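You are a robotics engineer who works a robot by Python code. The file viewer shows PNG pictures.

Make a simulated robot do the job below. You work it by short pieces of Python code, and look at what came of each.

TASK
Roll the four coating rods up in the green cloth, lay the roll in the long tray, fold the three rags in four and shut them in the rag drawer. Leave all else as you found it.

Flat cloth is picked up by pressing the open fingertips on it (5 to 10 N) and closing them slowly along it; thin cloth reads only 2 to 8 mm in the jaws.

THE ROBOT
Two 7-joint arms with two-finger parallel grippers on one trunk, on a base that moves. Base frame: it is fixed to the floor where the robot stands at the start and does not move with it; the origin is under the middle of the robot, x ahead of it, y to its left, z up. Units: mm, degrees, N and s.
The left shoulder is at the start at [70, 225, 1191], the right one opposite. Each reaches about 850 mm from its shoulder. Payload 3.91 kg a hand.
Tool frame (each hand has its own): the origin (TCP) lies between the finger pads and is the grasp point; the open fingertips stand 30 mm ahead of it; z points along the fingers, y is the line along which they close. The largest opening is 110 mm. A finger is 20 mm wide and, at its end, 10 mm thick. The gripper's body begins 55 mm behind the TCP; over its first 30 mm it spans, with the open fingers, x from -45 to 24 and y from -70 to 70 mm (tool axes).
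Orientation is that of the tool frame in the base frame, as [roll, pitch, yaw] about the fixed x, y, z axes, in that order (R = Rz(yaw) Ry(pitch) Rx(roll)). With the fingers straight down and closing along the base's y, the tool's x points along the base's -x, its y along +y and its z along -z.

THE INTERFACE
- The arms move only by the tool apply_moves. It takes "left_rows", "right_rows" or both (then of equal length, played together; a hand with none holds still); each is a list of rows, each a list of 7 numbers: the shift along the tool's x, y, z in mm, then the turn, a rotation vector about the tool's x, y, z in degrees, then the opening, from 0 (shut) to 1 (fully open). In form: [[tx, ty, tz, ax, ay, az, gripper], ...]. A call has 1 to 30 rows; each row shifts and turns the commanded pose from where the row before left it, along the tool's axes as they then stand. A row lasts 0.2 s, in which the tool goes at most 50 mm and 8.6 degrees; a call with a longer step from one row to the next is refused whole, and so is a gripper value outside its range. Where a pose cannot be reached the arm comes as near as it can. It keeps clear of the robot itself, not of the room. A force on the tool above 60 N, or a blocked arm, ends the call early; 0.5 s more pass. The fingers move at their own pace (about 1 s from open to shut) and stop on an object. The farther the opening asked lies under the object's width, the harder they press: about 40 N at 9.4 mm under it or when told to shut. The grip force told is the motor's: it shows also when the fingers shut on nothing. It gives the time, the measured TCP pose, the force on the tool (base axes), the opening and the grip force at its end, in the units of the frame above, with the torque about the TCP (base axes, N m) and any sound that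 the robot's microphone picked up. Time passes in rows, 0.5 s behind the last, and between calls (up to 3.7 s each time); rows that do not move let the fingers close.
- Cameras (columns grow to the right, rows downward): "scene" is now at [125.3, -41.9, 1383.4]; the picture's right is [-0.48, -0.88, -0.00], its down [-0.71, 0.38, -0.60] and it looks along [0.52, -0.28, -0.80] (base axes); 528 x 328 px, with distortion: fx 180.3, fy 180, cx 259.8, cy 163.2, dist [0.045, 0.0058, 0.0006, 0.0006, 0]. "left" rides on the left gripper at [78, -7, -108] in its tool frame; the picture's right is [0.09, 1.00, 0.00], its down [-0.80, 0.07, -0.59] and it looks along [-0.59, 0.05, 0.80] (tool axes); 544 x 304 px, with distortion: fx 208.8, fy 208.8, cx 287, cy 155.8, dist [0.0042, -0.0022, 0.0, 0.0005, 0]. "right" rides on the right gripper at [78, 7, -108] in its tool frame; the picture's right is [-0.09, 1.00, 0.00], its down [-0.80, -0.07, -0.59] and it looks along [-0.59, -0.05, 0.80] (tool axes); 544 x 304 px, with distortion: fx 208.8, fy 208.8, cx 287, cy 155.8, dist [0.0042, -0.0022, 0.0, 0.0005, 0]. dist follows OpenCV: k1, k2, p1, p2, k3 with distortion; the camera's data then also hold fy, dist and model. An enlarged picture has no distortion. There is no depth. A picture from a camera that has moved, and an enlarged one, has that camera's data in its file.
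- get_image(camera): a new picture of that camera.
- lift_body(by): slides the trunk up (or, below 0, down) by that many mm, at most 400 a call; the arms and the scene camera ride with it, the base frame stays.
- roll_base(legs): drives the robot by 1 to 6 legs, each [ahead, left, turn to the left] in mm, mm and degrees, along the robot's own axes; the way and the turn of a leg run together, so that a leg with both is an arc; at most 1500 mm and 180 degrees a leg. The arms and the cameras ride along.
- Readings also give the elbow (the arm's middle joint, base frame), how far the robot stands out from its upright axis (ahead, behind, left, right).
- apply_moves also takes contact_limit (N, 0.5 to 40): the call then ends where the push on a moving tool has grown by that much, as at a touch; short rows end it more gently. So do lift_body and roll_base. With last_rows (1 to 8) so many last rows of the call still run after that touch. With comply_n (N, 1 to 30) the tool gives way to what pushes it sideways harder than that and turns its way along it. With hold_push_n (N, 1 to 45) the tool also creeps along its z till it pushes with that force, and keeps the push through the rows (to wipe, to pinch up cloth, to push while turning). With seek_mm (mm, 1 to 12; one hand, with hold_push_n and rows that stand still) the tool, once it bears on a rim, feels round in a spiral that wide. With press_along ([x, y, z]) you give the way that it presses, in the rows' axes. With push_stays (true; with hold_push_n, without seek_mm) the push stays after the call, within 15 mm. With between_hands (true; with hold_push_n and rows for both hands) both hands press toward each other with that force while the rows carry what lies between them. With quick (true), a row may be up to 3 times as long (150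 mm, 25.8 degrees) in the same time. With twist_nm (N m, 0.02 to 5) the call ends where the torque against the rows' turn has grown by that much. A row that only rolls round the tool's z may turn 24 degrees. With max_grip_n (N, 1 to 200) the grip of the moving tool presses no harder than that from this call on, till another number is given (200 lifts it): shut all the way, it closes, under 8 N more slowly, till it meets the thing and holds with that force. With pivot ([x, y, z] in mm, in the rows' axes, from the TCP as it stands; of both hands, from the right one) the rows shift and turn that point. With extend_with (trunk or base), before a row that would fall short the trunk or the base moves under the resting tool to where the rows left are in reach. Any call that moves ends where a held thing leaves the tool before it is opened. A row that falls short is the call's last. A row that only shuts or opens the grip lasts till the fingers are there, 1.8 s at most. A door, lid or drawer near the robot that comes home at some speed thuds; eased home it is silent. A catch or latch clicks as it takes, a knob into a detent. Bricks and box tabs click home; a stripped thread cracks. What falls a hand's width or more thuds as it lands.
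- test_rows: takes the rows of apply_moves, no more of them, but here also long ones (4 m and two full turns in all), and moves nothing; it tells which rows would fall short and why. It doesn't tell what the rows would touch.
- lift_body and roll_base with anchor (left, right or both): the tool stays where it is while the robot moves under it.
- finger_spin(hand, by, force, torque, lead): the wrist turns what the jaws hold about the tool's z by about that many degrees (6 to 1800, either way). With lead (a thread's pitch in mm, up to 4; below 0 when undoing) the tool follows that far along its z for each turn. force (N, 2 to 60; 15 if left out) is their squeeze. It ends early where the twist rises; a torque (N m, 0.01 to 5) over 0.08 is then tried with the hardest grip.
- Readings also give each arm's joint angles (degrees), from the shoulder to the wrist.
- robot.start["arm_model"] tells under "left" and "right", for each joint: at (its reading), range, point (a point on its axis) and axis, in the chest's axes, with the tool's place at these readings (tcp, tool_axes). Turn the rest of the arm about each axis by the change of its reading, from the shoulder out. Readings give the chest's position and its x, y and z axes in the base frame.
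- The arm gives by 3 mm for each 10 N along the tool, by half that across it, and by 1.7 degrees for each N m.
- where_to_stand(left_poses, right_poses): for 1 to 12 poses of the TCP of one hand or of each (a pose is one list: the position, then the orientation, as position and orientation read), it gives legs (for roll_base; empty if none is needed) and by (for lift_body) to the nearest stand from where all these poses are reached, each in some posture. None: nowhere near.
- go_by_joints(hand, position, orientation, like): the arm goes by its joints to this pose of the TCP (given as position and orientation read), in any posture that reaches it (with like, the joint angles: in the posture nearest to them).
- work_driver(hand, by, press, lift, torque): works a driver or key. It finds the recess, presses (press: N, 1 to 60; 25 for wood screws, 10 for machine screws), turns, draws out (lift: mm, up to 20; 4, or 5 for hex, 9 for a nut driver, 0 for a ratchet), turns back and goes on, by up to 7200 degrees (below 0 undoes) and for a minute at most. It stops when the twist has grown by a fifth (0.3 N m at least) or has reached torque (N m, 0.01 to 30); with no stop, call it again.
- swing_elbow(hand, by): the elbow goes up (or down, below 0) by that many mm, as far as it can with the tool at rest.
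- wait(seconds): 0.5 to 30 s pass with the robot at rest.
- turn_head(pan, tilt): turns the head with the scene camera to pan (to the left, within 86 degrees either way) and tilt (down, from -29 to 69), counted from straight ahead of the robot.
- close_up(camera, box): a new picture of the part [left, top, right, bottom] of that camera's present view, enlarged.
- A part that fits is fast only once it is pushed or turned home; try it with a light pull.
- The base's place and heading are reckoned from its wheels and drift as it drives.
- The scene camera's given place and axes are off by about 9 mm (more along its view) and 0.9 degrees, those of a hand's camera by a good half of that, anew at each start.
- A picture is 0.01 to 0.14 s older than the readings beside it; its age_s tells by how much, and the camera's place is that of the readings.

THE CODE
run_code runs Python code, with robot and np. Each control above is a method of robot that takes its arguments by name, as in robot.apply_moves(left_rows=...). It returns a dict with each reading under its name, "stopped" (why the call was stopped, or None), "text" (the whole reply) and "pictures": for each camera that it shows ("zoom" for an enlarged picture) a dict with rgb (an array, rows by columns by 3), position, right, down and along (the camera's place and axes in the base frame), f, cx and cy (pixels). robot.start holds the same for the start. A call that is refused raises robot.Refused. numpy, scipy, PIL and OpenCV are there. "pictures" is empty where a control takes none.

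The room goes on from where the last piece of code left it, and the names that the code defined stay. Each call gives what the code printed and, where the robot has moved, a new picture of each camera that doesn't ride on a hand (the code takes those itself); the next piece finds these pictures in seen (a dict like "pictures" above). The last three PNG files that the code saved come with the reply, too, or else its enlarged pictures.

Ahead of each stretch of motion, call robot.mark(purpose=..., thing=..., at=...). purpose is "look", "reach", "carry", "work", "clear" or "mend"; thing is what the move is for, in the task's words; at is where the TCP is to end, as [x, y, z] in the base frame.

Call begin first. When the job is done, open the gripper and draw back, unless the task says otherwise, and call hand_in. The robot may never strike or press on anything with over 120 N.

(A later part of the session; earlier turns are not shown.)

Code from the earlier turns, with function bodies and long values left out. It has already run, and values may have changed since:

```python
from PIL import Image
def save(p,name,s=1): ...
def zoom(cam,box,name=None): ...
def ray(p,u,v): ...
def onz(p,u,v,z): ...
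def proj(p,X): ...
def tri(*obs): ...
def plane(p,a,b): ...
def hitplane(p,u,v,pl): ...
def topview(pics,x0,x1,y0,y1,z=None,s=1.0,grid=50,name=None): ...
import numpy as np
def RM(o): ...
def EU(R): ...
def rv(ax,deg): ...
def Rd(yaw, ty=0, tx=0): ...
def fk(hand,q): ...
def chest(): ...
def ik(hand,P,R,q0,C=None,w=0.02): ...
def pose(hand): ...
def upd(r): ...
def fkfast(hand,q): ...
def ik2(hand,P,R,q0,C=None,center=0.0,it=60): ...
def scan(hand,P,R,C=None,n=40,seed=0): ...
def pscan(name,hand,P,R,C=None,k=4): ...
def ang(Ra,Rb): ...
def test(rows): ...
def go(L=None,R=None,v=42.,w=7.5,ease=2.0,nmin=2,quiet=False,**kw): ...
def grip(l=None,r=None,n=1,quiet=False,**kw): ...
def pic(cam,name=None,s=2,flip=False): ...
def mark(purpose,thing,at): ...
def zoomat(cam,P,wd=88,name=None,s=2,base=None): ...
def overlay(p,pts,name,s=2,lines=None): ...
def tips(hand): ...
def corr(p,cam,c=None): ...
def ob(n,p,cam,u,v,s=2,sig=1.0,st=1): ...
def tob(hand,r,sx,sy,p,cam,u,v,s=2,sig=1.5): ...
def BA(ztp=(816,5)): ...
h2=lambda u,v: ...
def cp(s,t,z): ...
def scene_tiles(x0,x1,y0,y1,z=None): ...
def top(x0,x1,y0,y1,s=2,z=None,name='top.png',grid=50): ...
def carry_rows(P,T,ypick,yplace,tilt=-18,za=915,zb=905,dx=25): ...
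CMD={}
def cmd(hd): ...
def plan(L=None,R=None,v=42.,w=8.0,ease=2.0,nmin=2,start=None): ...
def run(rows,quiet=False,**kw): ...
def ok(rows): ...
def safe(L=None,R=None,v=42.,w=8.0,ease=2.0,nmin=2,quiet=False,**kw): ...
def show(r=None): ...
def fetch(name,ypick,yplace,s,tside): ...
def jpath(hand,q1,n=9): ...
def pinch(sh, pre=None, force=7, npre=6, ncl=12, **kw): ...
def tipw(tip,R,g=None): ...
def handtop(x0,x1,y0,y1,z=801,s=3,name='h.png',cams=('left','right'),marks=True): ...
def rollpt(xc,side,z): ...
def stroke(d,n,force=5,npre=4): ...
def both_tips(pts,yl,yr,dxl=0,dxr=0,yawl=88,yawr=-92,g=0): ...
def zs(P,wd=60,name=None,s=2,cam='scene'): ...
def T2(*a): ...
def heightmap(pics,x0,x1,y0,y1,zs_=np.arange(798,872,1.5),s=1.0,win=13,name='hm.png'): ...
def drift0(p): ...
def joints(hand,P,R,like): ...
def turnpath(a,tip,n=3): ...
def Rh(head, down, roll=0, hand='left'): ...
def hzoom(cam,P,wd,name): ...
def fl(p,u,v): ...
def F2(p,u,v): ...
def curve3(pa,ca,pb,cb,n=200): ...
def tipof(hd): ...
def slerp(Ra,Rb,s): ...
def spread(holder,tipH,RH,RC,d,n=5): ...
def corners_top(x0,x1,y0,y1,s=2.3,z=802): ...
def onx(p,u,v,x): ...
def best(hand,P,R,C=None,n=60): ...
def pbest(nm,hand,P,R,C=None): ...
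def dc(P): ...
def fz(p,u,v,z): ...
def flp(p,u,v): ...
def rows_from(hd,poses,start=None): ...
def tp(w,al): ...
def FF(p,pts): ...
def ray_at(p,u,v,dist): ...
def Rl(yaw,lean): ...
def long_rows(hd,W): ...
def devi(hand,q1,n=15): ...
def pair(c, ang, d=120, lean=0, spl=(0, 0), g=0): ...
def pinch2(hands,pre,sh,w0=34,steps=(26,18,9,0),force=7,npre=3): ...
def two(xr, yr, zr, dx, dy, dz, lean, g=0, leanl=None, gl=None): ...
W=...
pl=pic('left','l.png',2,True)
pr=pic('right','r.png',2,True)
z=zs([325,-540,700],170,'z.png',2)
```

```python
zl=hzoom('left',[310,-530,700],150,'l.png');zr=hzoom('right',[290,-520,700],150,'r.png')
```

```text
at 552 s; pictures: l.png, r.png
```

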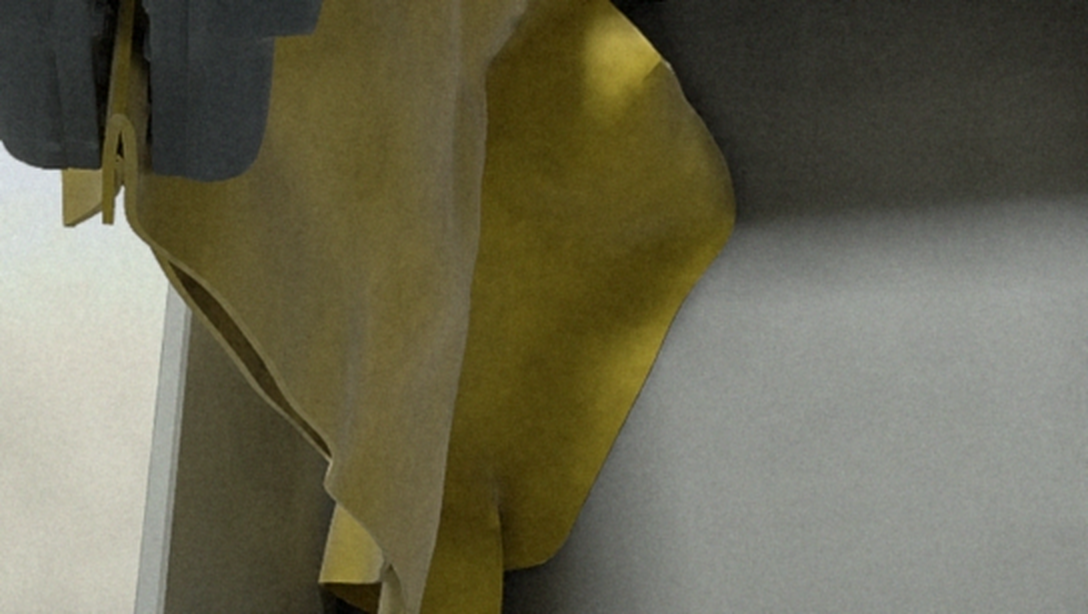

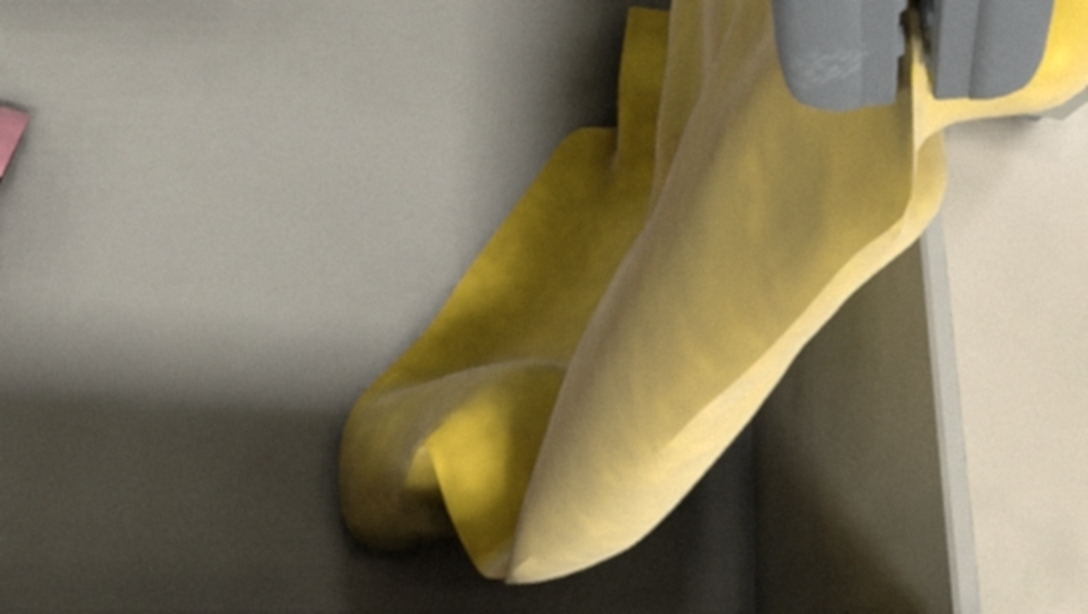

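```python
print('kink',T2(F2(zl,665,62),F2(zr,428,438)))
print('open corner 1',T2(F2(zl,556,560),F2(zr,570,130)))
print('open corner 2',T2(F2(pl,604,518),F2(zr,630,8)))
print('floor pts r',[fz(zr,*q,662).round() for q in [(345,520),(345,420),(430,325),(570,130),(400,550),(470,545)]])
print('floor pts l',[fz(zl,*q,662).round() for q in [(735,215),(690,105),(660,350),(556,560),(320,580)]])
print('crease edge');curve3(pl,FF(pl,[(615,240),(627,280),(632,320)]),pr,FF(pr,[(528,400),(500,430),(470,470),(450,492),(418,504),(400,490),(391,470)]))
print(tipof('left'),tipof('right'))
```

```text
kink (array([ 260.5, -491.7,  709.8]), [0.2, 0.2])
open corner 1 (array([ 351.8, -537.6,  661.6]), [0.3, 0.3])
open corner 2 (array([ 382. , -551.3,  676.8]), [1.7, 1.7])
floor pts r [array([ 257., -487.,  662.]), array([ 277., -485.,  662.]), array([ 299., -503.,  662.]), array([ 352., -537.,  662.]), array([ 250., -498.,  662.]), array([ 251., -513.,  662.])]
floor pts l [array([ 277., -486.,  662.]), array([ 246., -492.,  662.]), array([ 308., -509.,  662.]), array([ 352., -538.,  662.]), array([ 353., -593.,  662.])]
crease edge
(472, 367) (array([ 219.6, -499. ,  794.9]), [0.1, 0.1]) [648.1 110.8]
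(460, 327) (array([ 224.2, -500.6,  751.7]), [0.0, 0.0]) [669.2 103.1]
(455, 287) (array([ 236. , -506.9,  711.2]), [0.0, 0.0]) [677.3 109.5]
[ 361.6 -526.1  899.2] [ 248.5 -490.3  906.7]
at 552 s; pictures: none, as the robot has not moved
```

```python
W=[two(251,-520,950,117,-18,-3,27,leanl=25),two(253,-565,968,119,-2,-1,26,leanl=25),two(254,-598,966,119,8,0,25,leanl=25)]
mark('mend','yellow rag',W[-1][1][0])
safe([w[0] for w in W],[w[1] for w in W],v=16,w=5)
pl=pic('left','l.png',2,True)
pr=pic('right','r.png',2,True)
z=zs([325,-560,720],170,'z.png',2)
```

```text
l [373.5, -582.2, 993.0] [155.1, -0.1, -2.4] F [0.4, 0.9, 1.0] w 3.4 g 39.6 q [98, 20, -118, 109, -62, -26, 84]
r [255.1, -585.2, 993.6] [-155.0, 0.2, 177.7] F [0.7, -2.0, -0.6] w 2.1 g 38.6 q [103, 19, -124, 111, -58, -23, 90]
t 554.5 base [329.6, -109.2, -89.9] chest z 1335.9 []
at 555 s; pictures: scene, l.png, r.png, z.png
```

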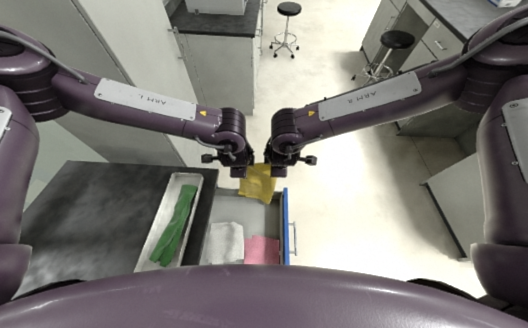

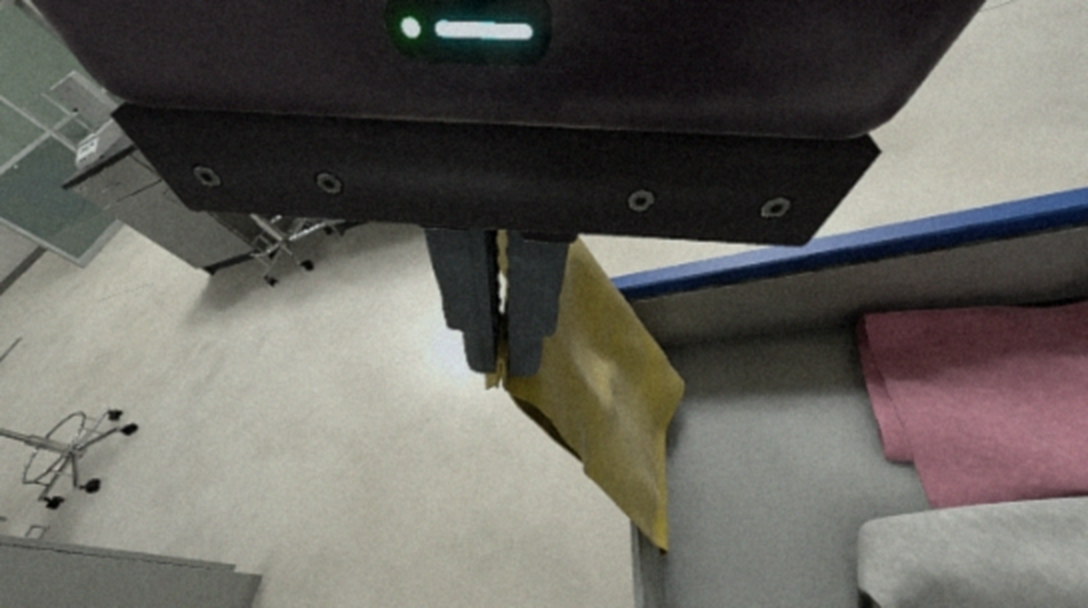

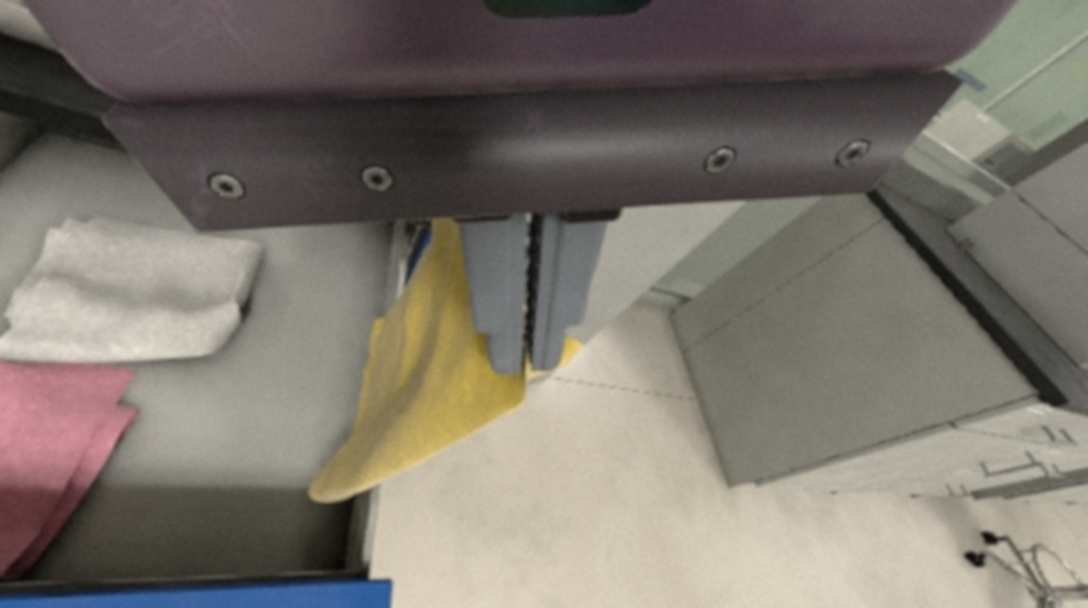

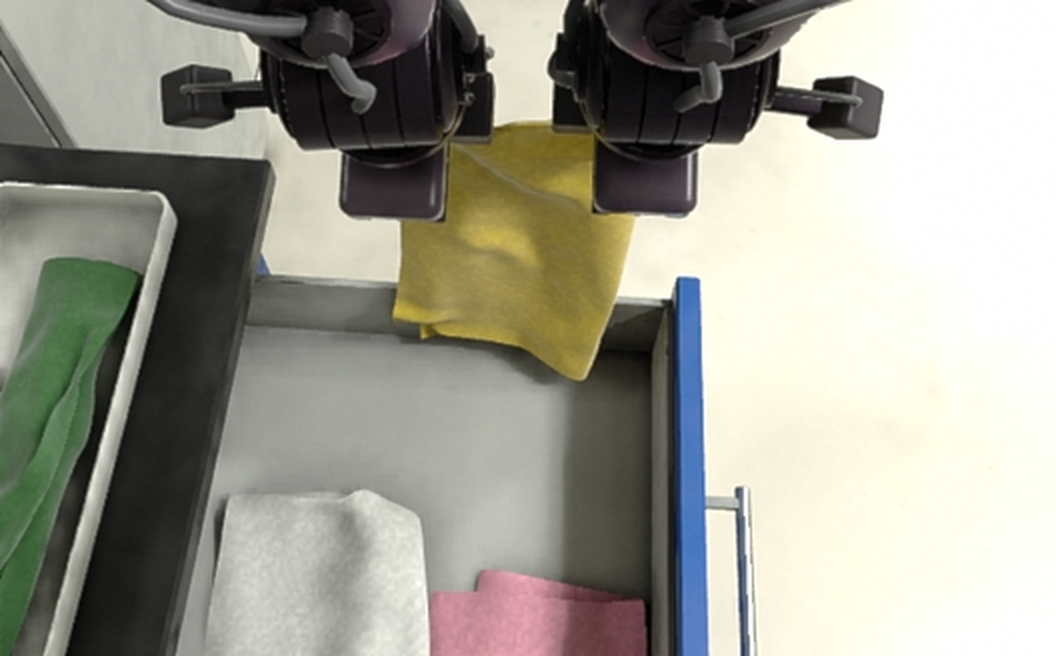

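```python
W=[two(253,-597,945,120,8,-6,25),two(252,-560,936,120,4,-8,25),two(251,-510,933,118,-8,-9,25),two(250,-470,927,116,-22,-9,25)]
mark('work','yellow rag',W[-1][1][0])
safe([w[0] for w in W],[w[1] for w in W],v=15,w=5)
pl=pic('left','l.png',2,True)
pr=pic('right','r.png',2,True)
zl=hzoom('left',[320,-530,700],170,'zl.png');zr=hzoom('right',[290,-520,700],170,'zr.png')
```

```text
l [365.5, -484.0, 945.3] [155.1, -0.1, -2.4] F [1.4, 0.4, 1.5] w 3.4 g 39.7 q [90, 13, -121, 118, -66, -38, 101]
r [250.3, -457.3, 954.5] [-154.9, 0.2, 177.7] F [1.1, -3.7, -2.7] w 2.1 g 37.9 q [96, 13, -127, 126, -67, -39, 114]
t 558.2 base [329.6, -109.2, -89.9] chest z 1336.0 []
at 559 s; pictures: scene, r.png, zl.png, zr.png
```

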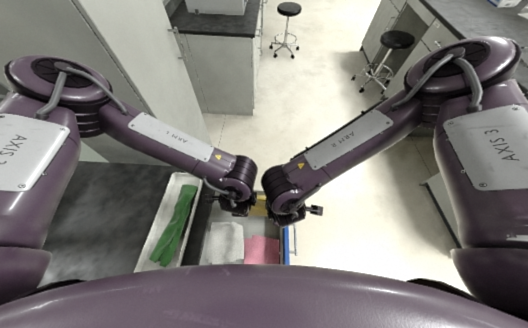

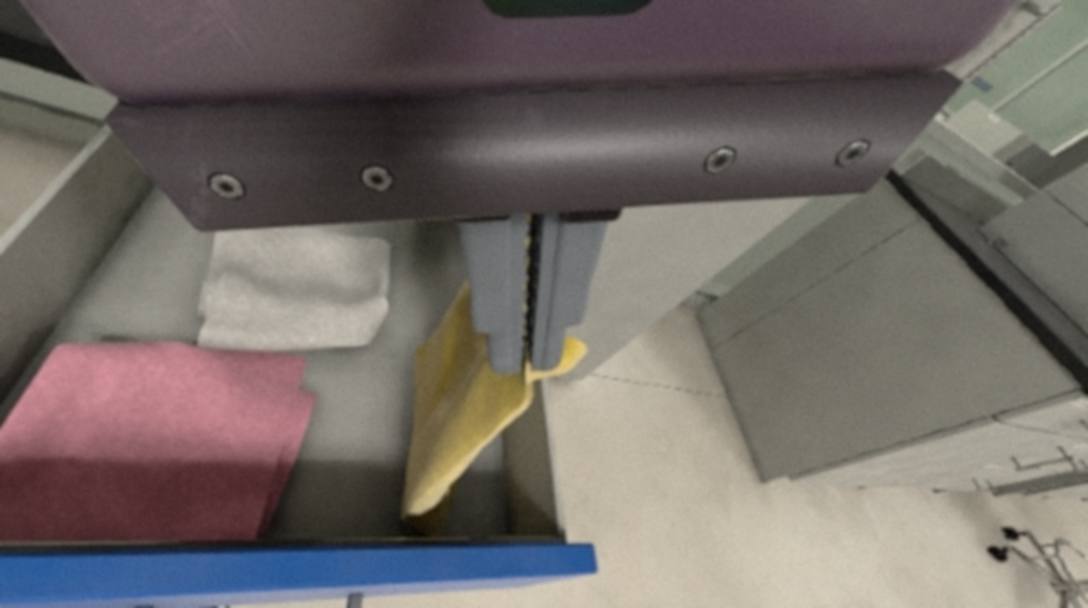

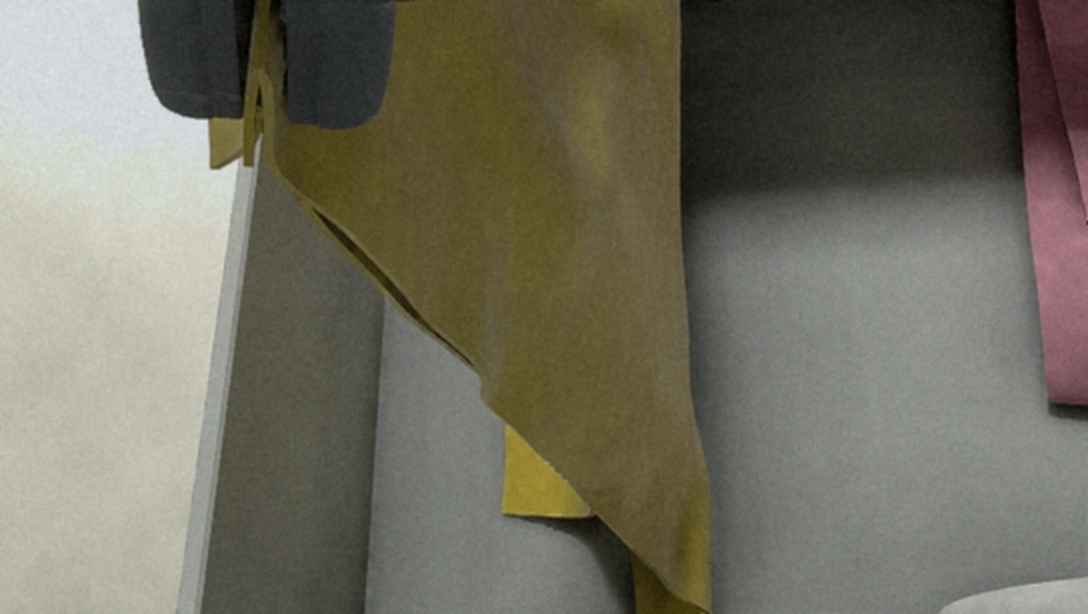

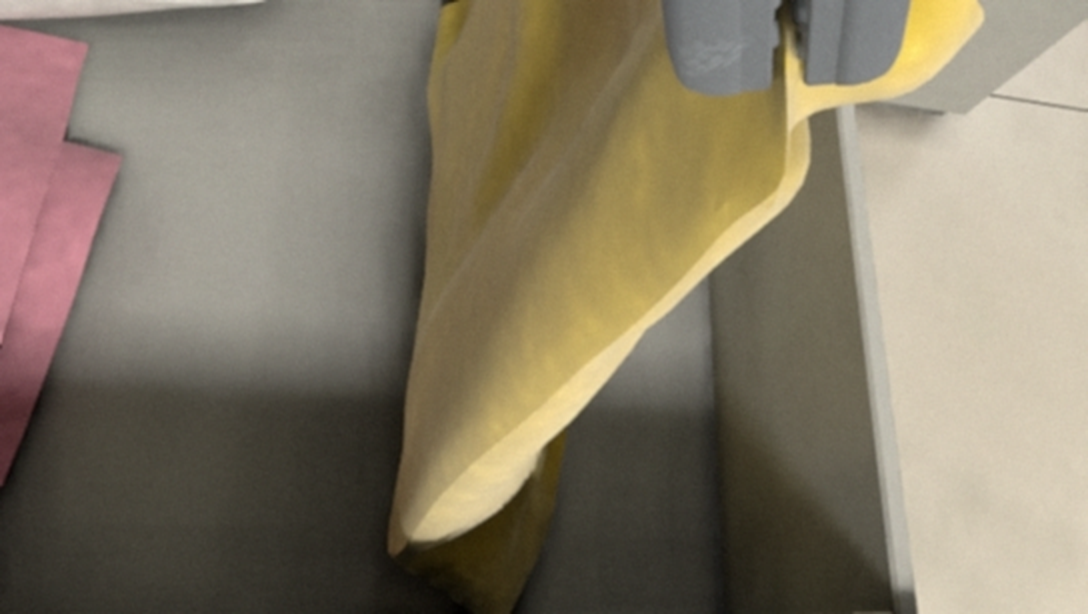

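```python
zl=hzoom('left',[330,-520,670],210,'zl.png');zr=hzoom('right',[260,-520,670],150,'zr.png')
a=topview([pl],200,460,-620,-380,z=662,s=2.0,grid=20);b=topview([pr],200,460,-620,-380,z=662,s=2.0,grid=20)
Image.fromarray((255*(np.hstack([a,b])/255.)**.7).astype(np.uint8)).save('t.png')
```

```text
at 559 s; pictures: zl.png, zr.png, t.png
```

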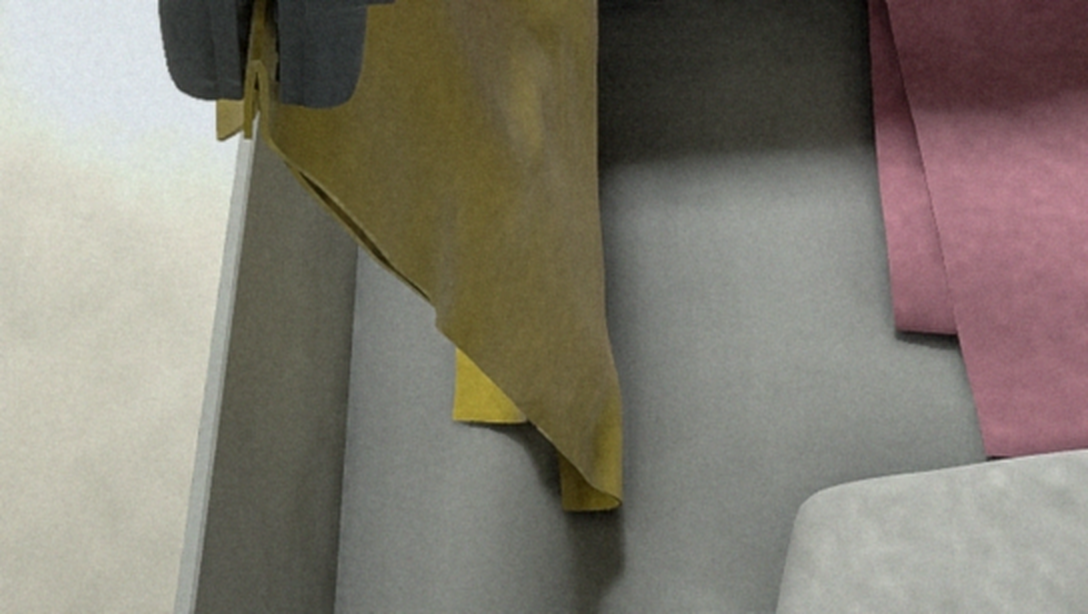

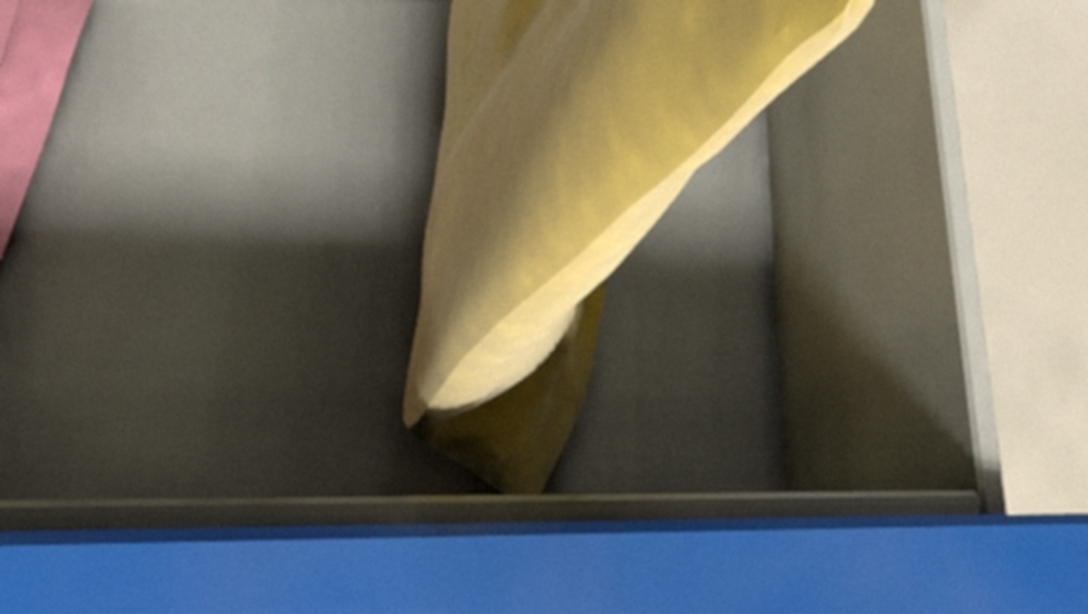

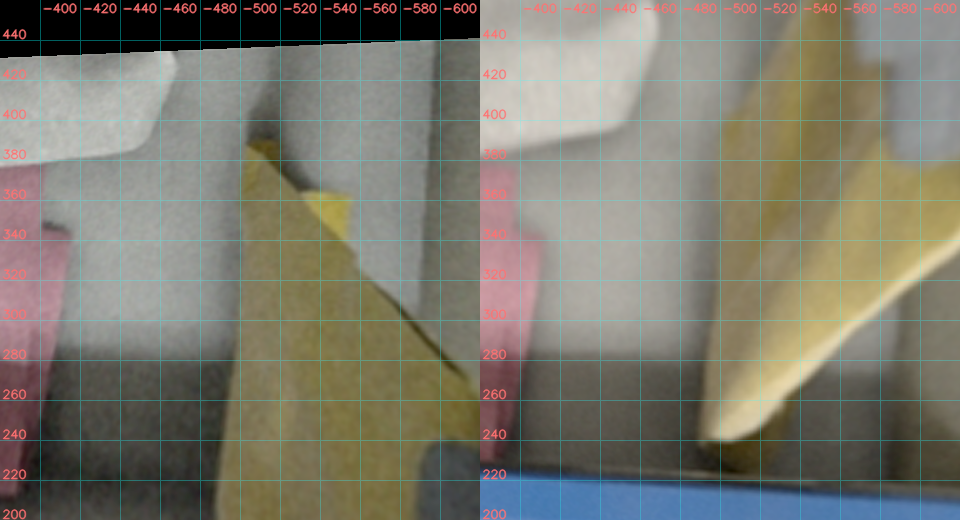

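```python
W=[two(254,-474,900,116,-26,-9,22),two(257,-474,868,115,-30,-8,18)]
mark('work','yellow rag',W[-1][1][0])
safe([w[0] for w in W],[w[1] for w in W],v=15,w=5)
pl=pic('left','l.png',2,True)
pr=pic('right','r.png',2,True)
def tv(z=662,x0=200,x1=460,y0=-620,y1=-360,s=2.0):
    a=topview([pl],x0,x1,y0,y1,z=z,s=s,grid=20);b=topview([pr],x0,x1,y0,y1,z=z,s=s,grid=20)
    Image.fromarray((255*(np.hstack([a,b])/255.)**.7).astype(np.uint8)).save('t.png')
tv()
```

```text
l [370.5, -499.6, 888.8] [162.0, 0.2, -2.3] F [1.3, 0.0, 0.4] w 3.4 g 39.9 q [85, 16, -124, 108, -55, -33, 86]
r [257.1, -465.1, 897.0] [-162.2, 0.0, 177.8] F [-0.1, -1.3, 0.9] w 2.1 g 38.5 q [89, 15, -129, 115, -57, -35, 99]
t 560.3 base [329.6, -109.2, -89.9] chest z 1335.9 []
at 561 s; pictures: scene, l.png, r.png, t.png
```

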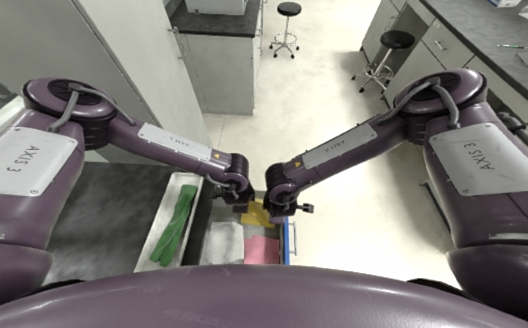

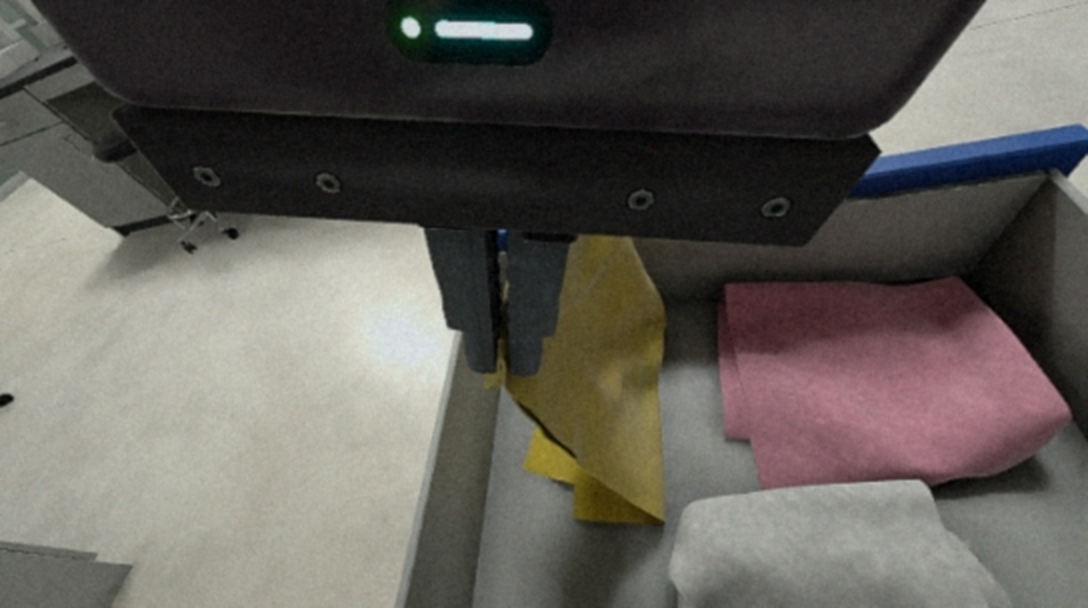

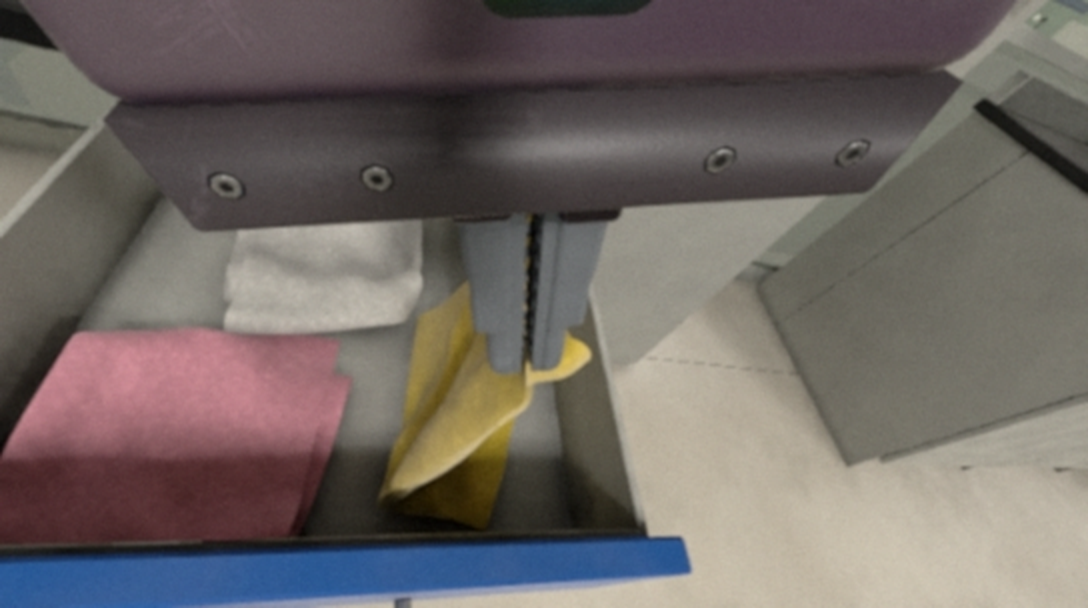

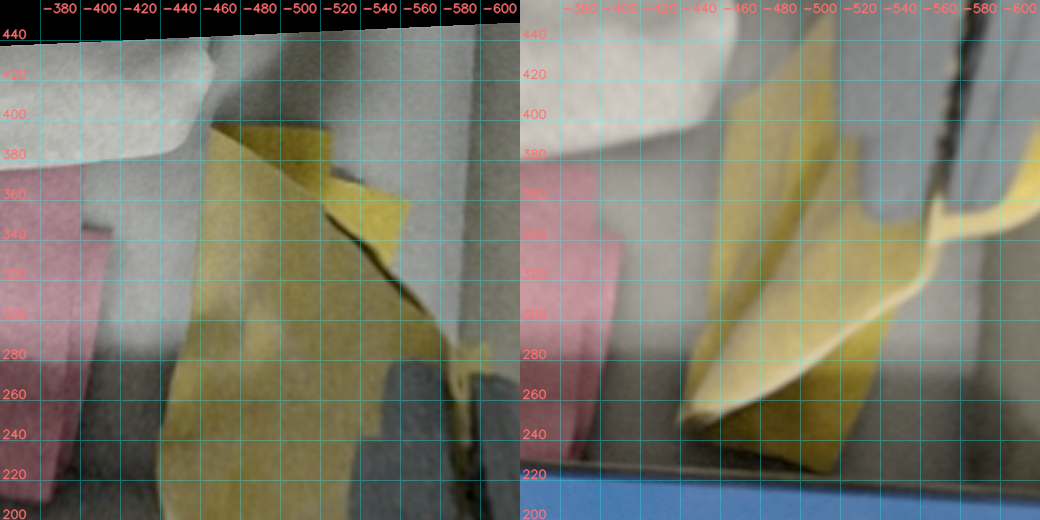

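```python
print('inner plate top',fz(pr,400,534,750),fz(pr,100,539,750),fz(pr,630,531,750),'blue',fz(pr,400,545,770),fz(pr,100,553,770),fz(pr,680,538,770))
W=[two(254,-430,856,115,-30,-8,12),two(251,-378,834,115,-30,-8,4),two(249,-328,802,115,-28,-8,-4)]
rows=plan([w[0] for w in W],[w[1] for w in W],v=18,w=5)
print(ok(rows))
mark('work','yellow rag',W[-1][1][0])
safe([w[0] for w in W],[w[1] for w in W],v=18,w=5)
pl=pic('left','l.png',2,True)
pr=pic('right','r.png',2,True)
tv(y1=-300)
```

```text
inner plate top [ 213.6 -445.5  750. ] [ 222.5 -321.3  750. ] [ 203.7 -579.1  750. ] blue [ 206.5 -443.7  770. ] [ 214.2 -331.1  770. ] [ 195.8 -597.3  770. ]
True
l [362.4, -362.7, 823.6] [-175.9, 0.1, -2.2] F [1.9, 0.0, 1.2] w 3.4 g 39.5 q [73, 12, -126, 105, -55, -22, 88]
r [249.4, -329.9, 832.3] [175.9, -0.1, 177.4] F [0.1, -1.1, 0.5] w 2.1 g 38.0 q [72, 19, -128, 114, -54, -28, 93]
t 563.3 base [329.6, -109.2, -89.9] chest z 1335.9 []
at 563 s; pictures: scene, l.png, r.png, t.png
```

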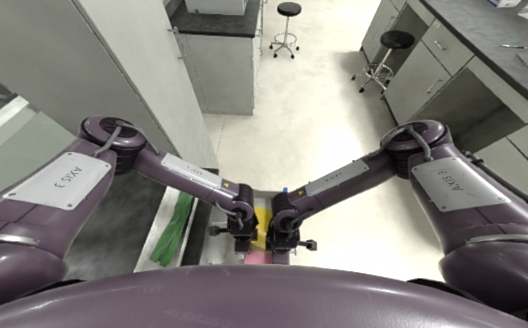

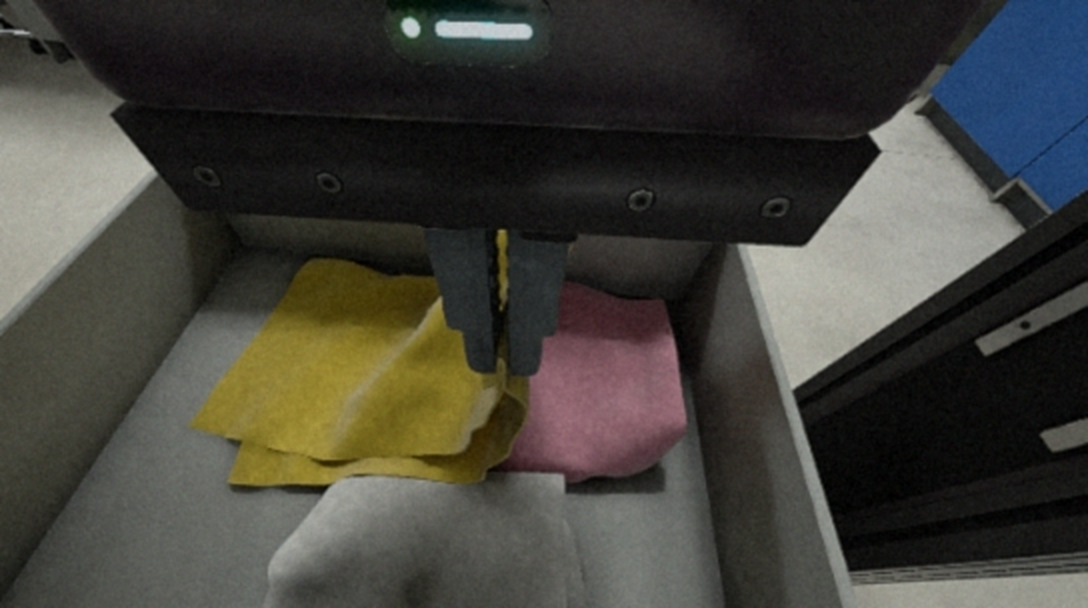

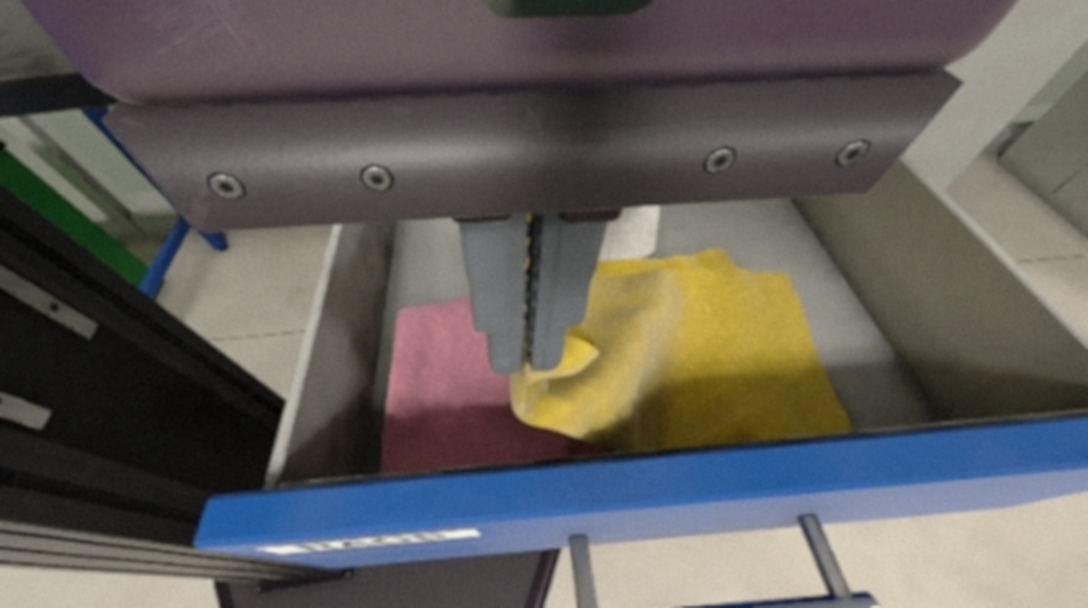

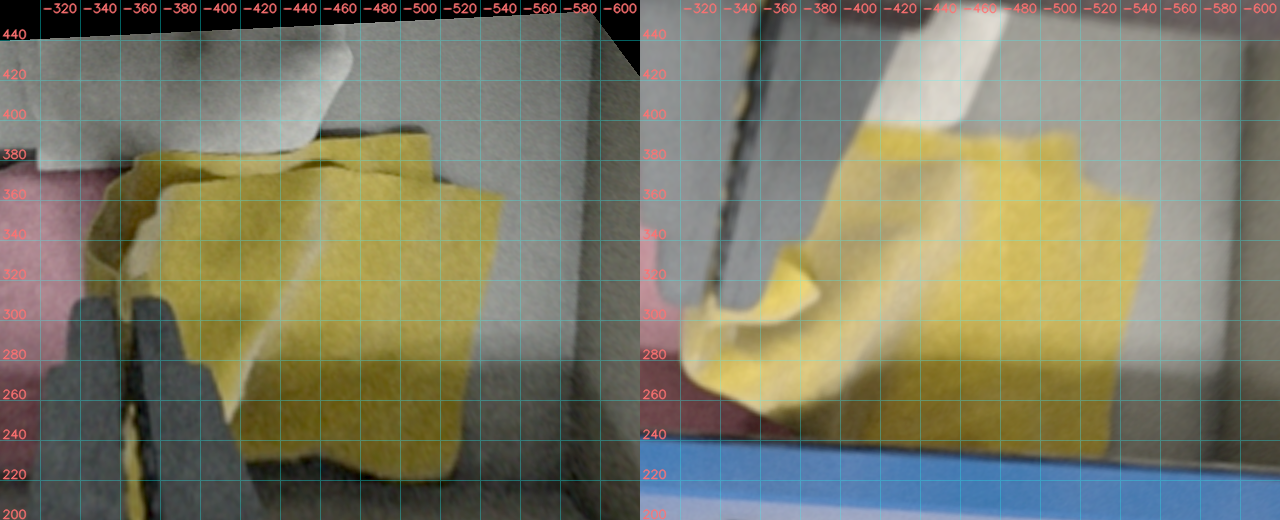

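```python
def twoLR(xr,yr,zr,yl,zl_,lean,D=119.5,**k):
    dyw=yl-yr;dz=zl_-zr;dxw=np.sqrt(D*D-dyw*dyw-dz*dz)
    a=np.radians(-2.3);u=np.array([np.cos(a),np.sin(a)]);v=np.array([-u[1],u[0]]);d=np.array([dxw,dyw])
    return two(xr,yr,zr,d@u,d@v,dz,lean,**k)
W=[twoLR(248,-365,778,-384,762,-13),twoLR(246,-420,746,-422,728,-17),twoLR(244,-463,712,-450,701,-12),twoLR(243,-489,688,-466,683,-5),twoLR(243,-497,675,-471,675,0)]
rows=plan([w[0] for w in W],[w[1] for w in W],v=15,w=5)
print(ok(rows),len(rows['left_rows']),[w[0][0].round() for w in W])
mark('work','yellow rag',W[-1][1][0])
safe([w[0] for w in W],[w[1] for w in W],v=15,w=5)
pl=pic('left','l.png',2,True)
pr=pic('right','r.png',2,True)
tv(y1=-300,z=666)
```

```text
True 17 [array([ 365., -391.,  791.]), array([ 364., -431.,  757.]), array([ 362., -456.,  730.]), array([ 360., -469.,  713.]), array([ 360., -471.,  705.])]
l [359.2, -471.1, 704.7] [-179.8, -0.1, -2.2] F [0.6, 0.8, 1.6] w 3.4 g 40.4 q [59, 5, -125, 67, -44, -15, 63]
r [243.6, -496.7, 704.8] [-179.9, 0.0, 177.7] F [0.6, 0.6, 0.7] w 2.1 g 38.1 q [60, 12, -125, 68, -42, -13, 62]
t 567.3 base [329.6, -109.2, -89.9] chest z 1334.9 []
at 567 s; pictures: scene, l.png, r.png, t.png
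```

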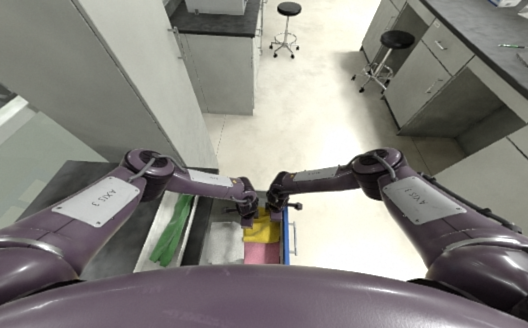

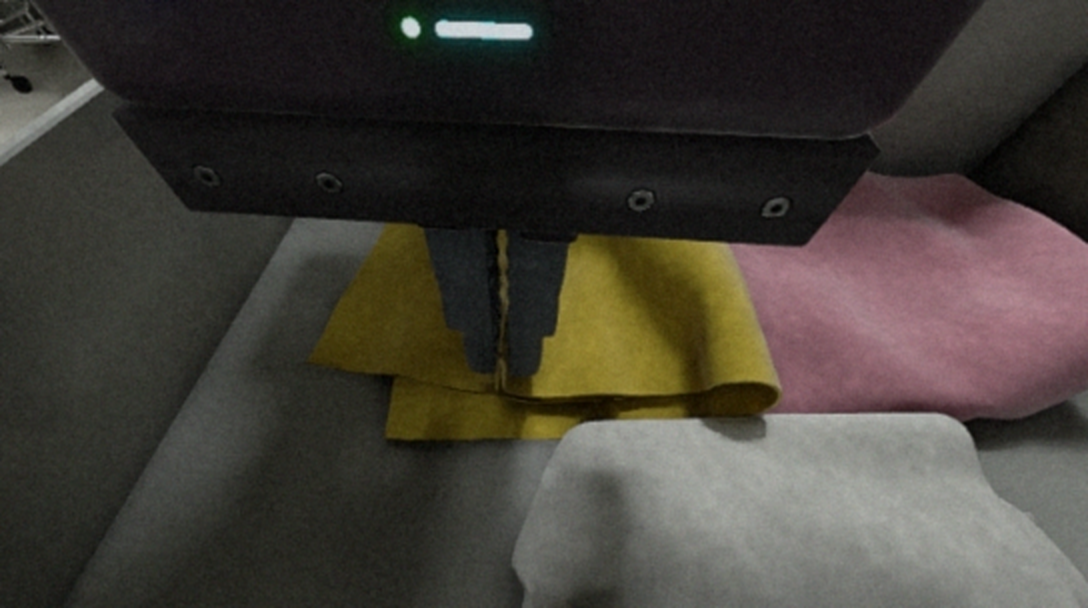

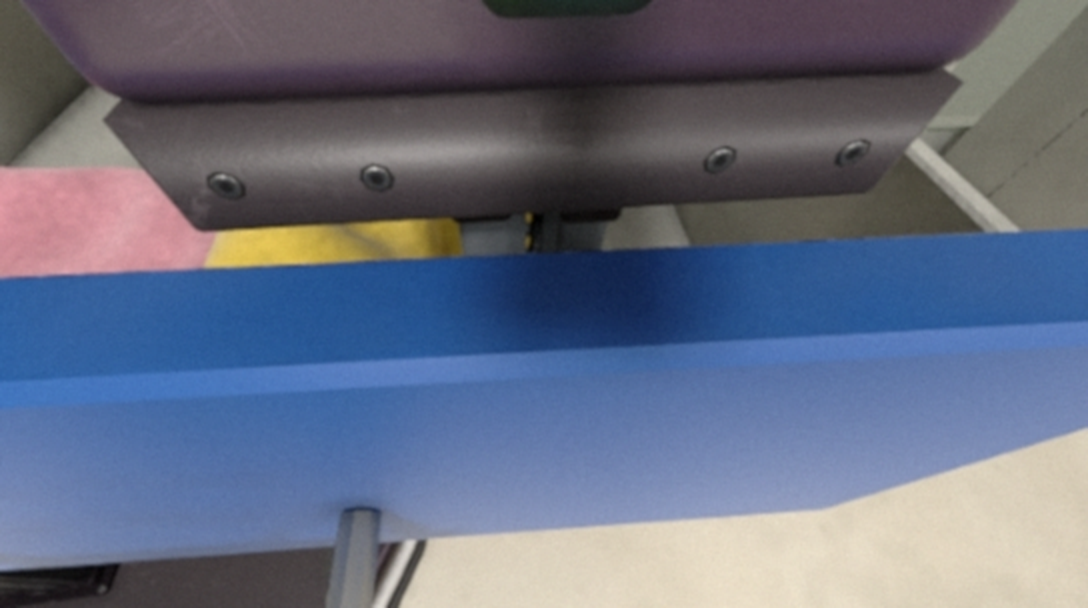

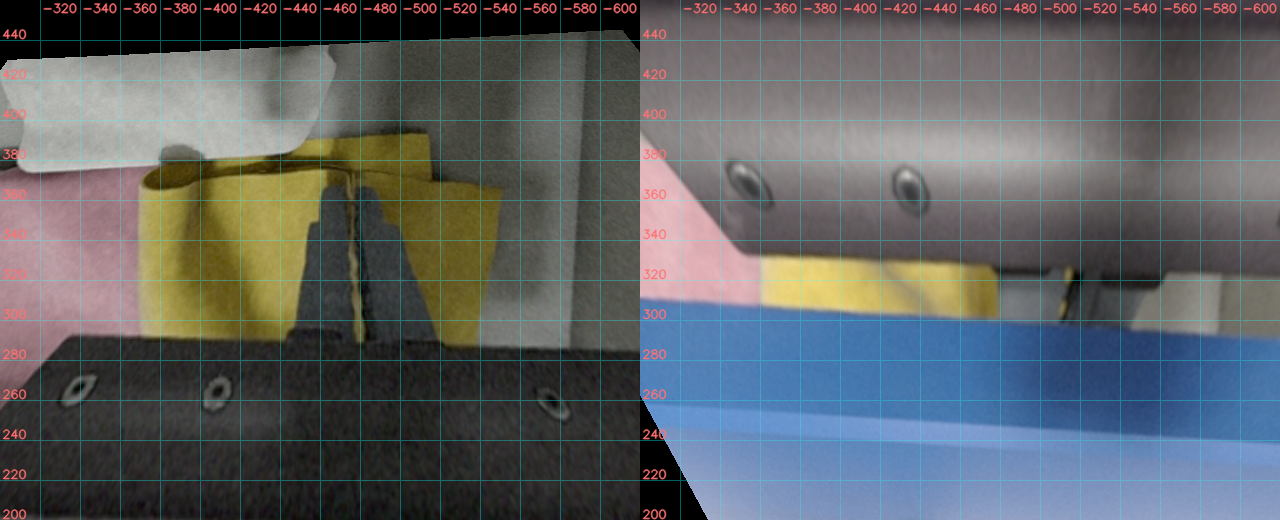

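```python
def slide(d,n,force=6,pre=0,g=(0,0),rot=(0,0)):
    rows={}
    for hd,gg,ro in zip(('left','right'),g,rot):
        P,R=pose(hd);dl=R.T@np.array(d if not isinstance(d,dict) else d[hd],float)/n
        w=R.T@np.array([-ro/n,0,0.])
        rows[hd+'_rows']=[[0,0,0,0,0,0,gg/110]]*pre+[[*map(float,dl),*map(float,w),gg/110]]*n
    return run(rows,hold_push_n=force)
g0=hzoom('left',tipof('left')+[5,-10,-5],110,'g0.png')
mark('work','yellow rag',[244,-507,695])
slide([0.5,-10,0],3,force=6,pre=5)
CMD.clear()
pl=pic('left','l.png',2,True)
pr=pic('right',None,2,True)
tv(y1=-300,z=666)
```

```text
l [359.9, -481.1, 699.5] [-179.7, 0.0, -2.2] F [0.2, -0.4, 1.8] w 3.4 g 40.3 q [58, 4, -125, 63, -44, -13, 61]
r [244.2, -505.9, 695.5] [-180.0, 0.1, 177.7] F [0.1, -0.1, 0.1] w 2.1 g 37.6 q [59, 10, -125, 63, -42, -11, 60]
t 569.4 base [329.6, -109.1, -89.9] chest z 1334.9 []
at 570 s; pictures: scene, g0.png, l.png, t.png
```

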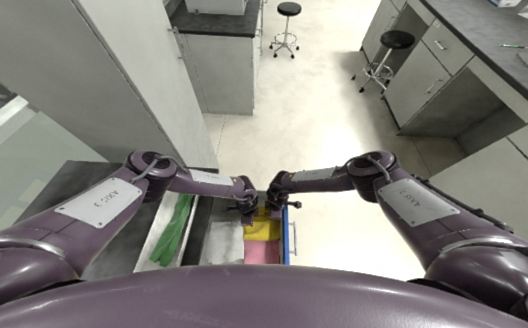

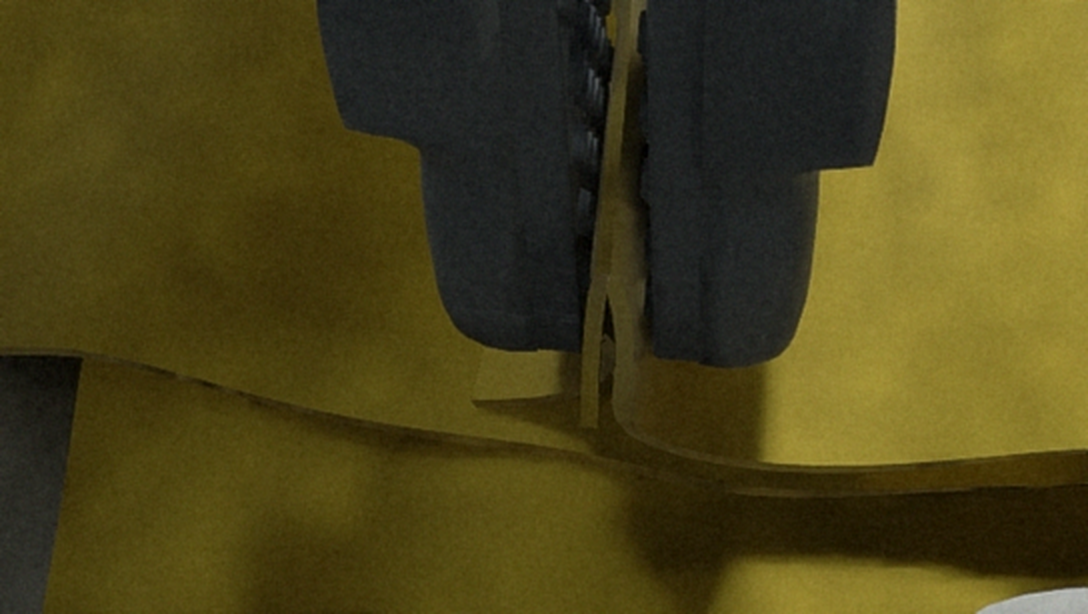

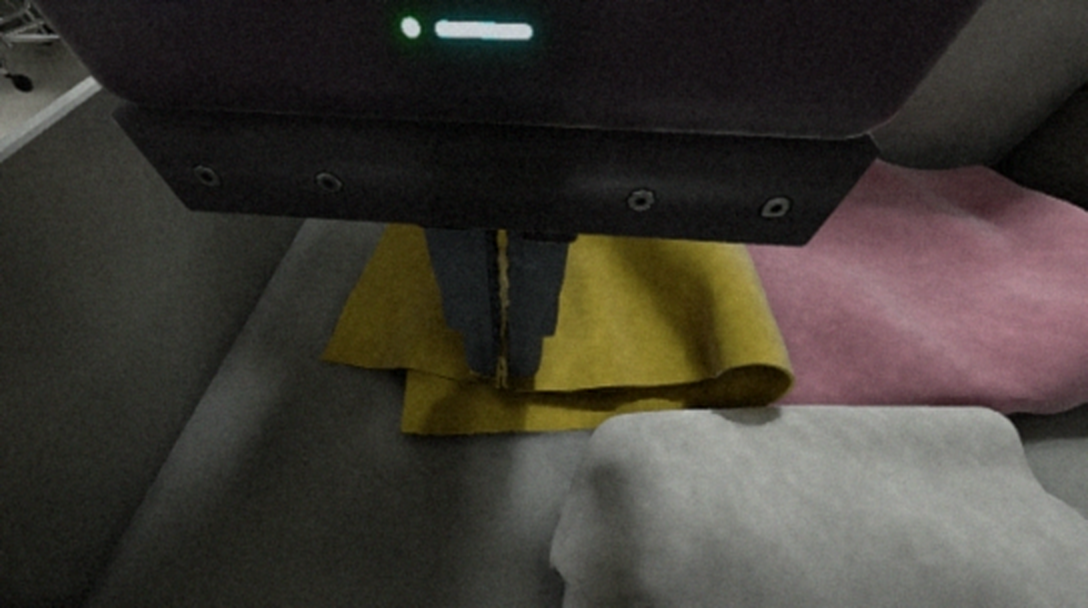

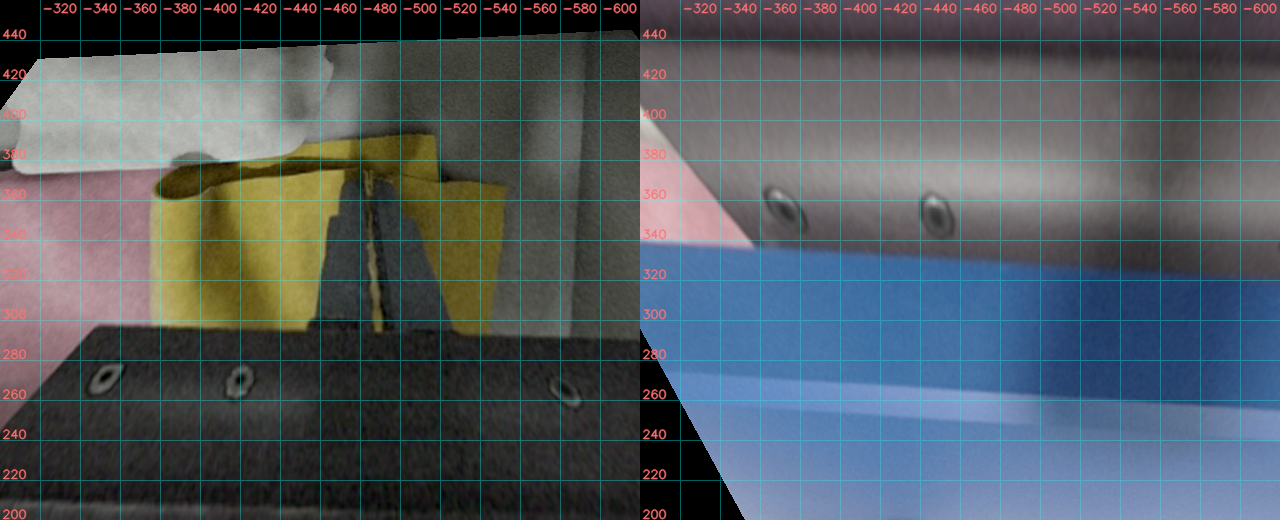

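```python
mark('work','yellow rag',[245,-524,695])
slide({'left':[0,-15,0],'right':[1,-18,0]},5,force=8,pre=4,rot=(0,9))
CMD.clear()
pl=pic('left','l.png',2,True)
pr=pic('right',None,2,True)
tv(y1=-300,z=666)
z=zs([320,-460,670],170,'z.png',2)
```

```text
l [358.6, -495.8, 695.4] [-180.0, 0.0, -2.2] F [0.2, 1.0, 6.3] w 3.6 g 40.2 q [58, 3, -125, 59, -44, -11, 59]
r [244.6, -523.9, 694.9] [-171.2, 0.7, 177.9] F [0.2, 0.5, 4.7] w 2.1 g 38.3 q [59, 11, -126, 66, -35, -20, 59]
t 571.8 base [329.6, -109.1, -89.9] chest z 1335.0 []
at 572 s; pictures: scene, l.png, t.png, z.png
```

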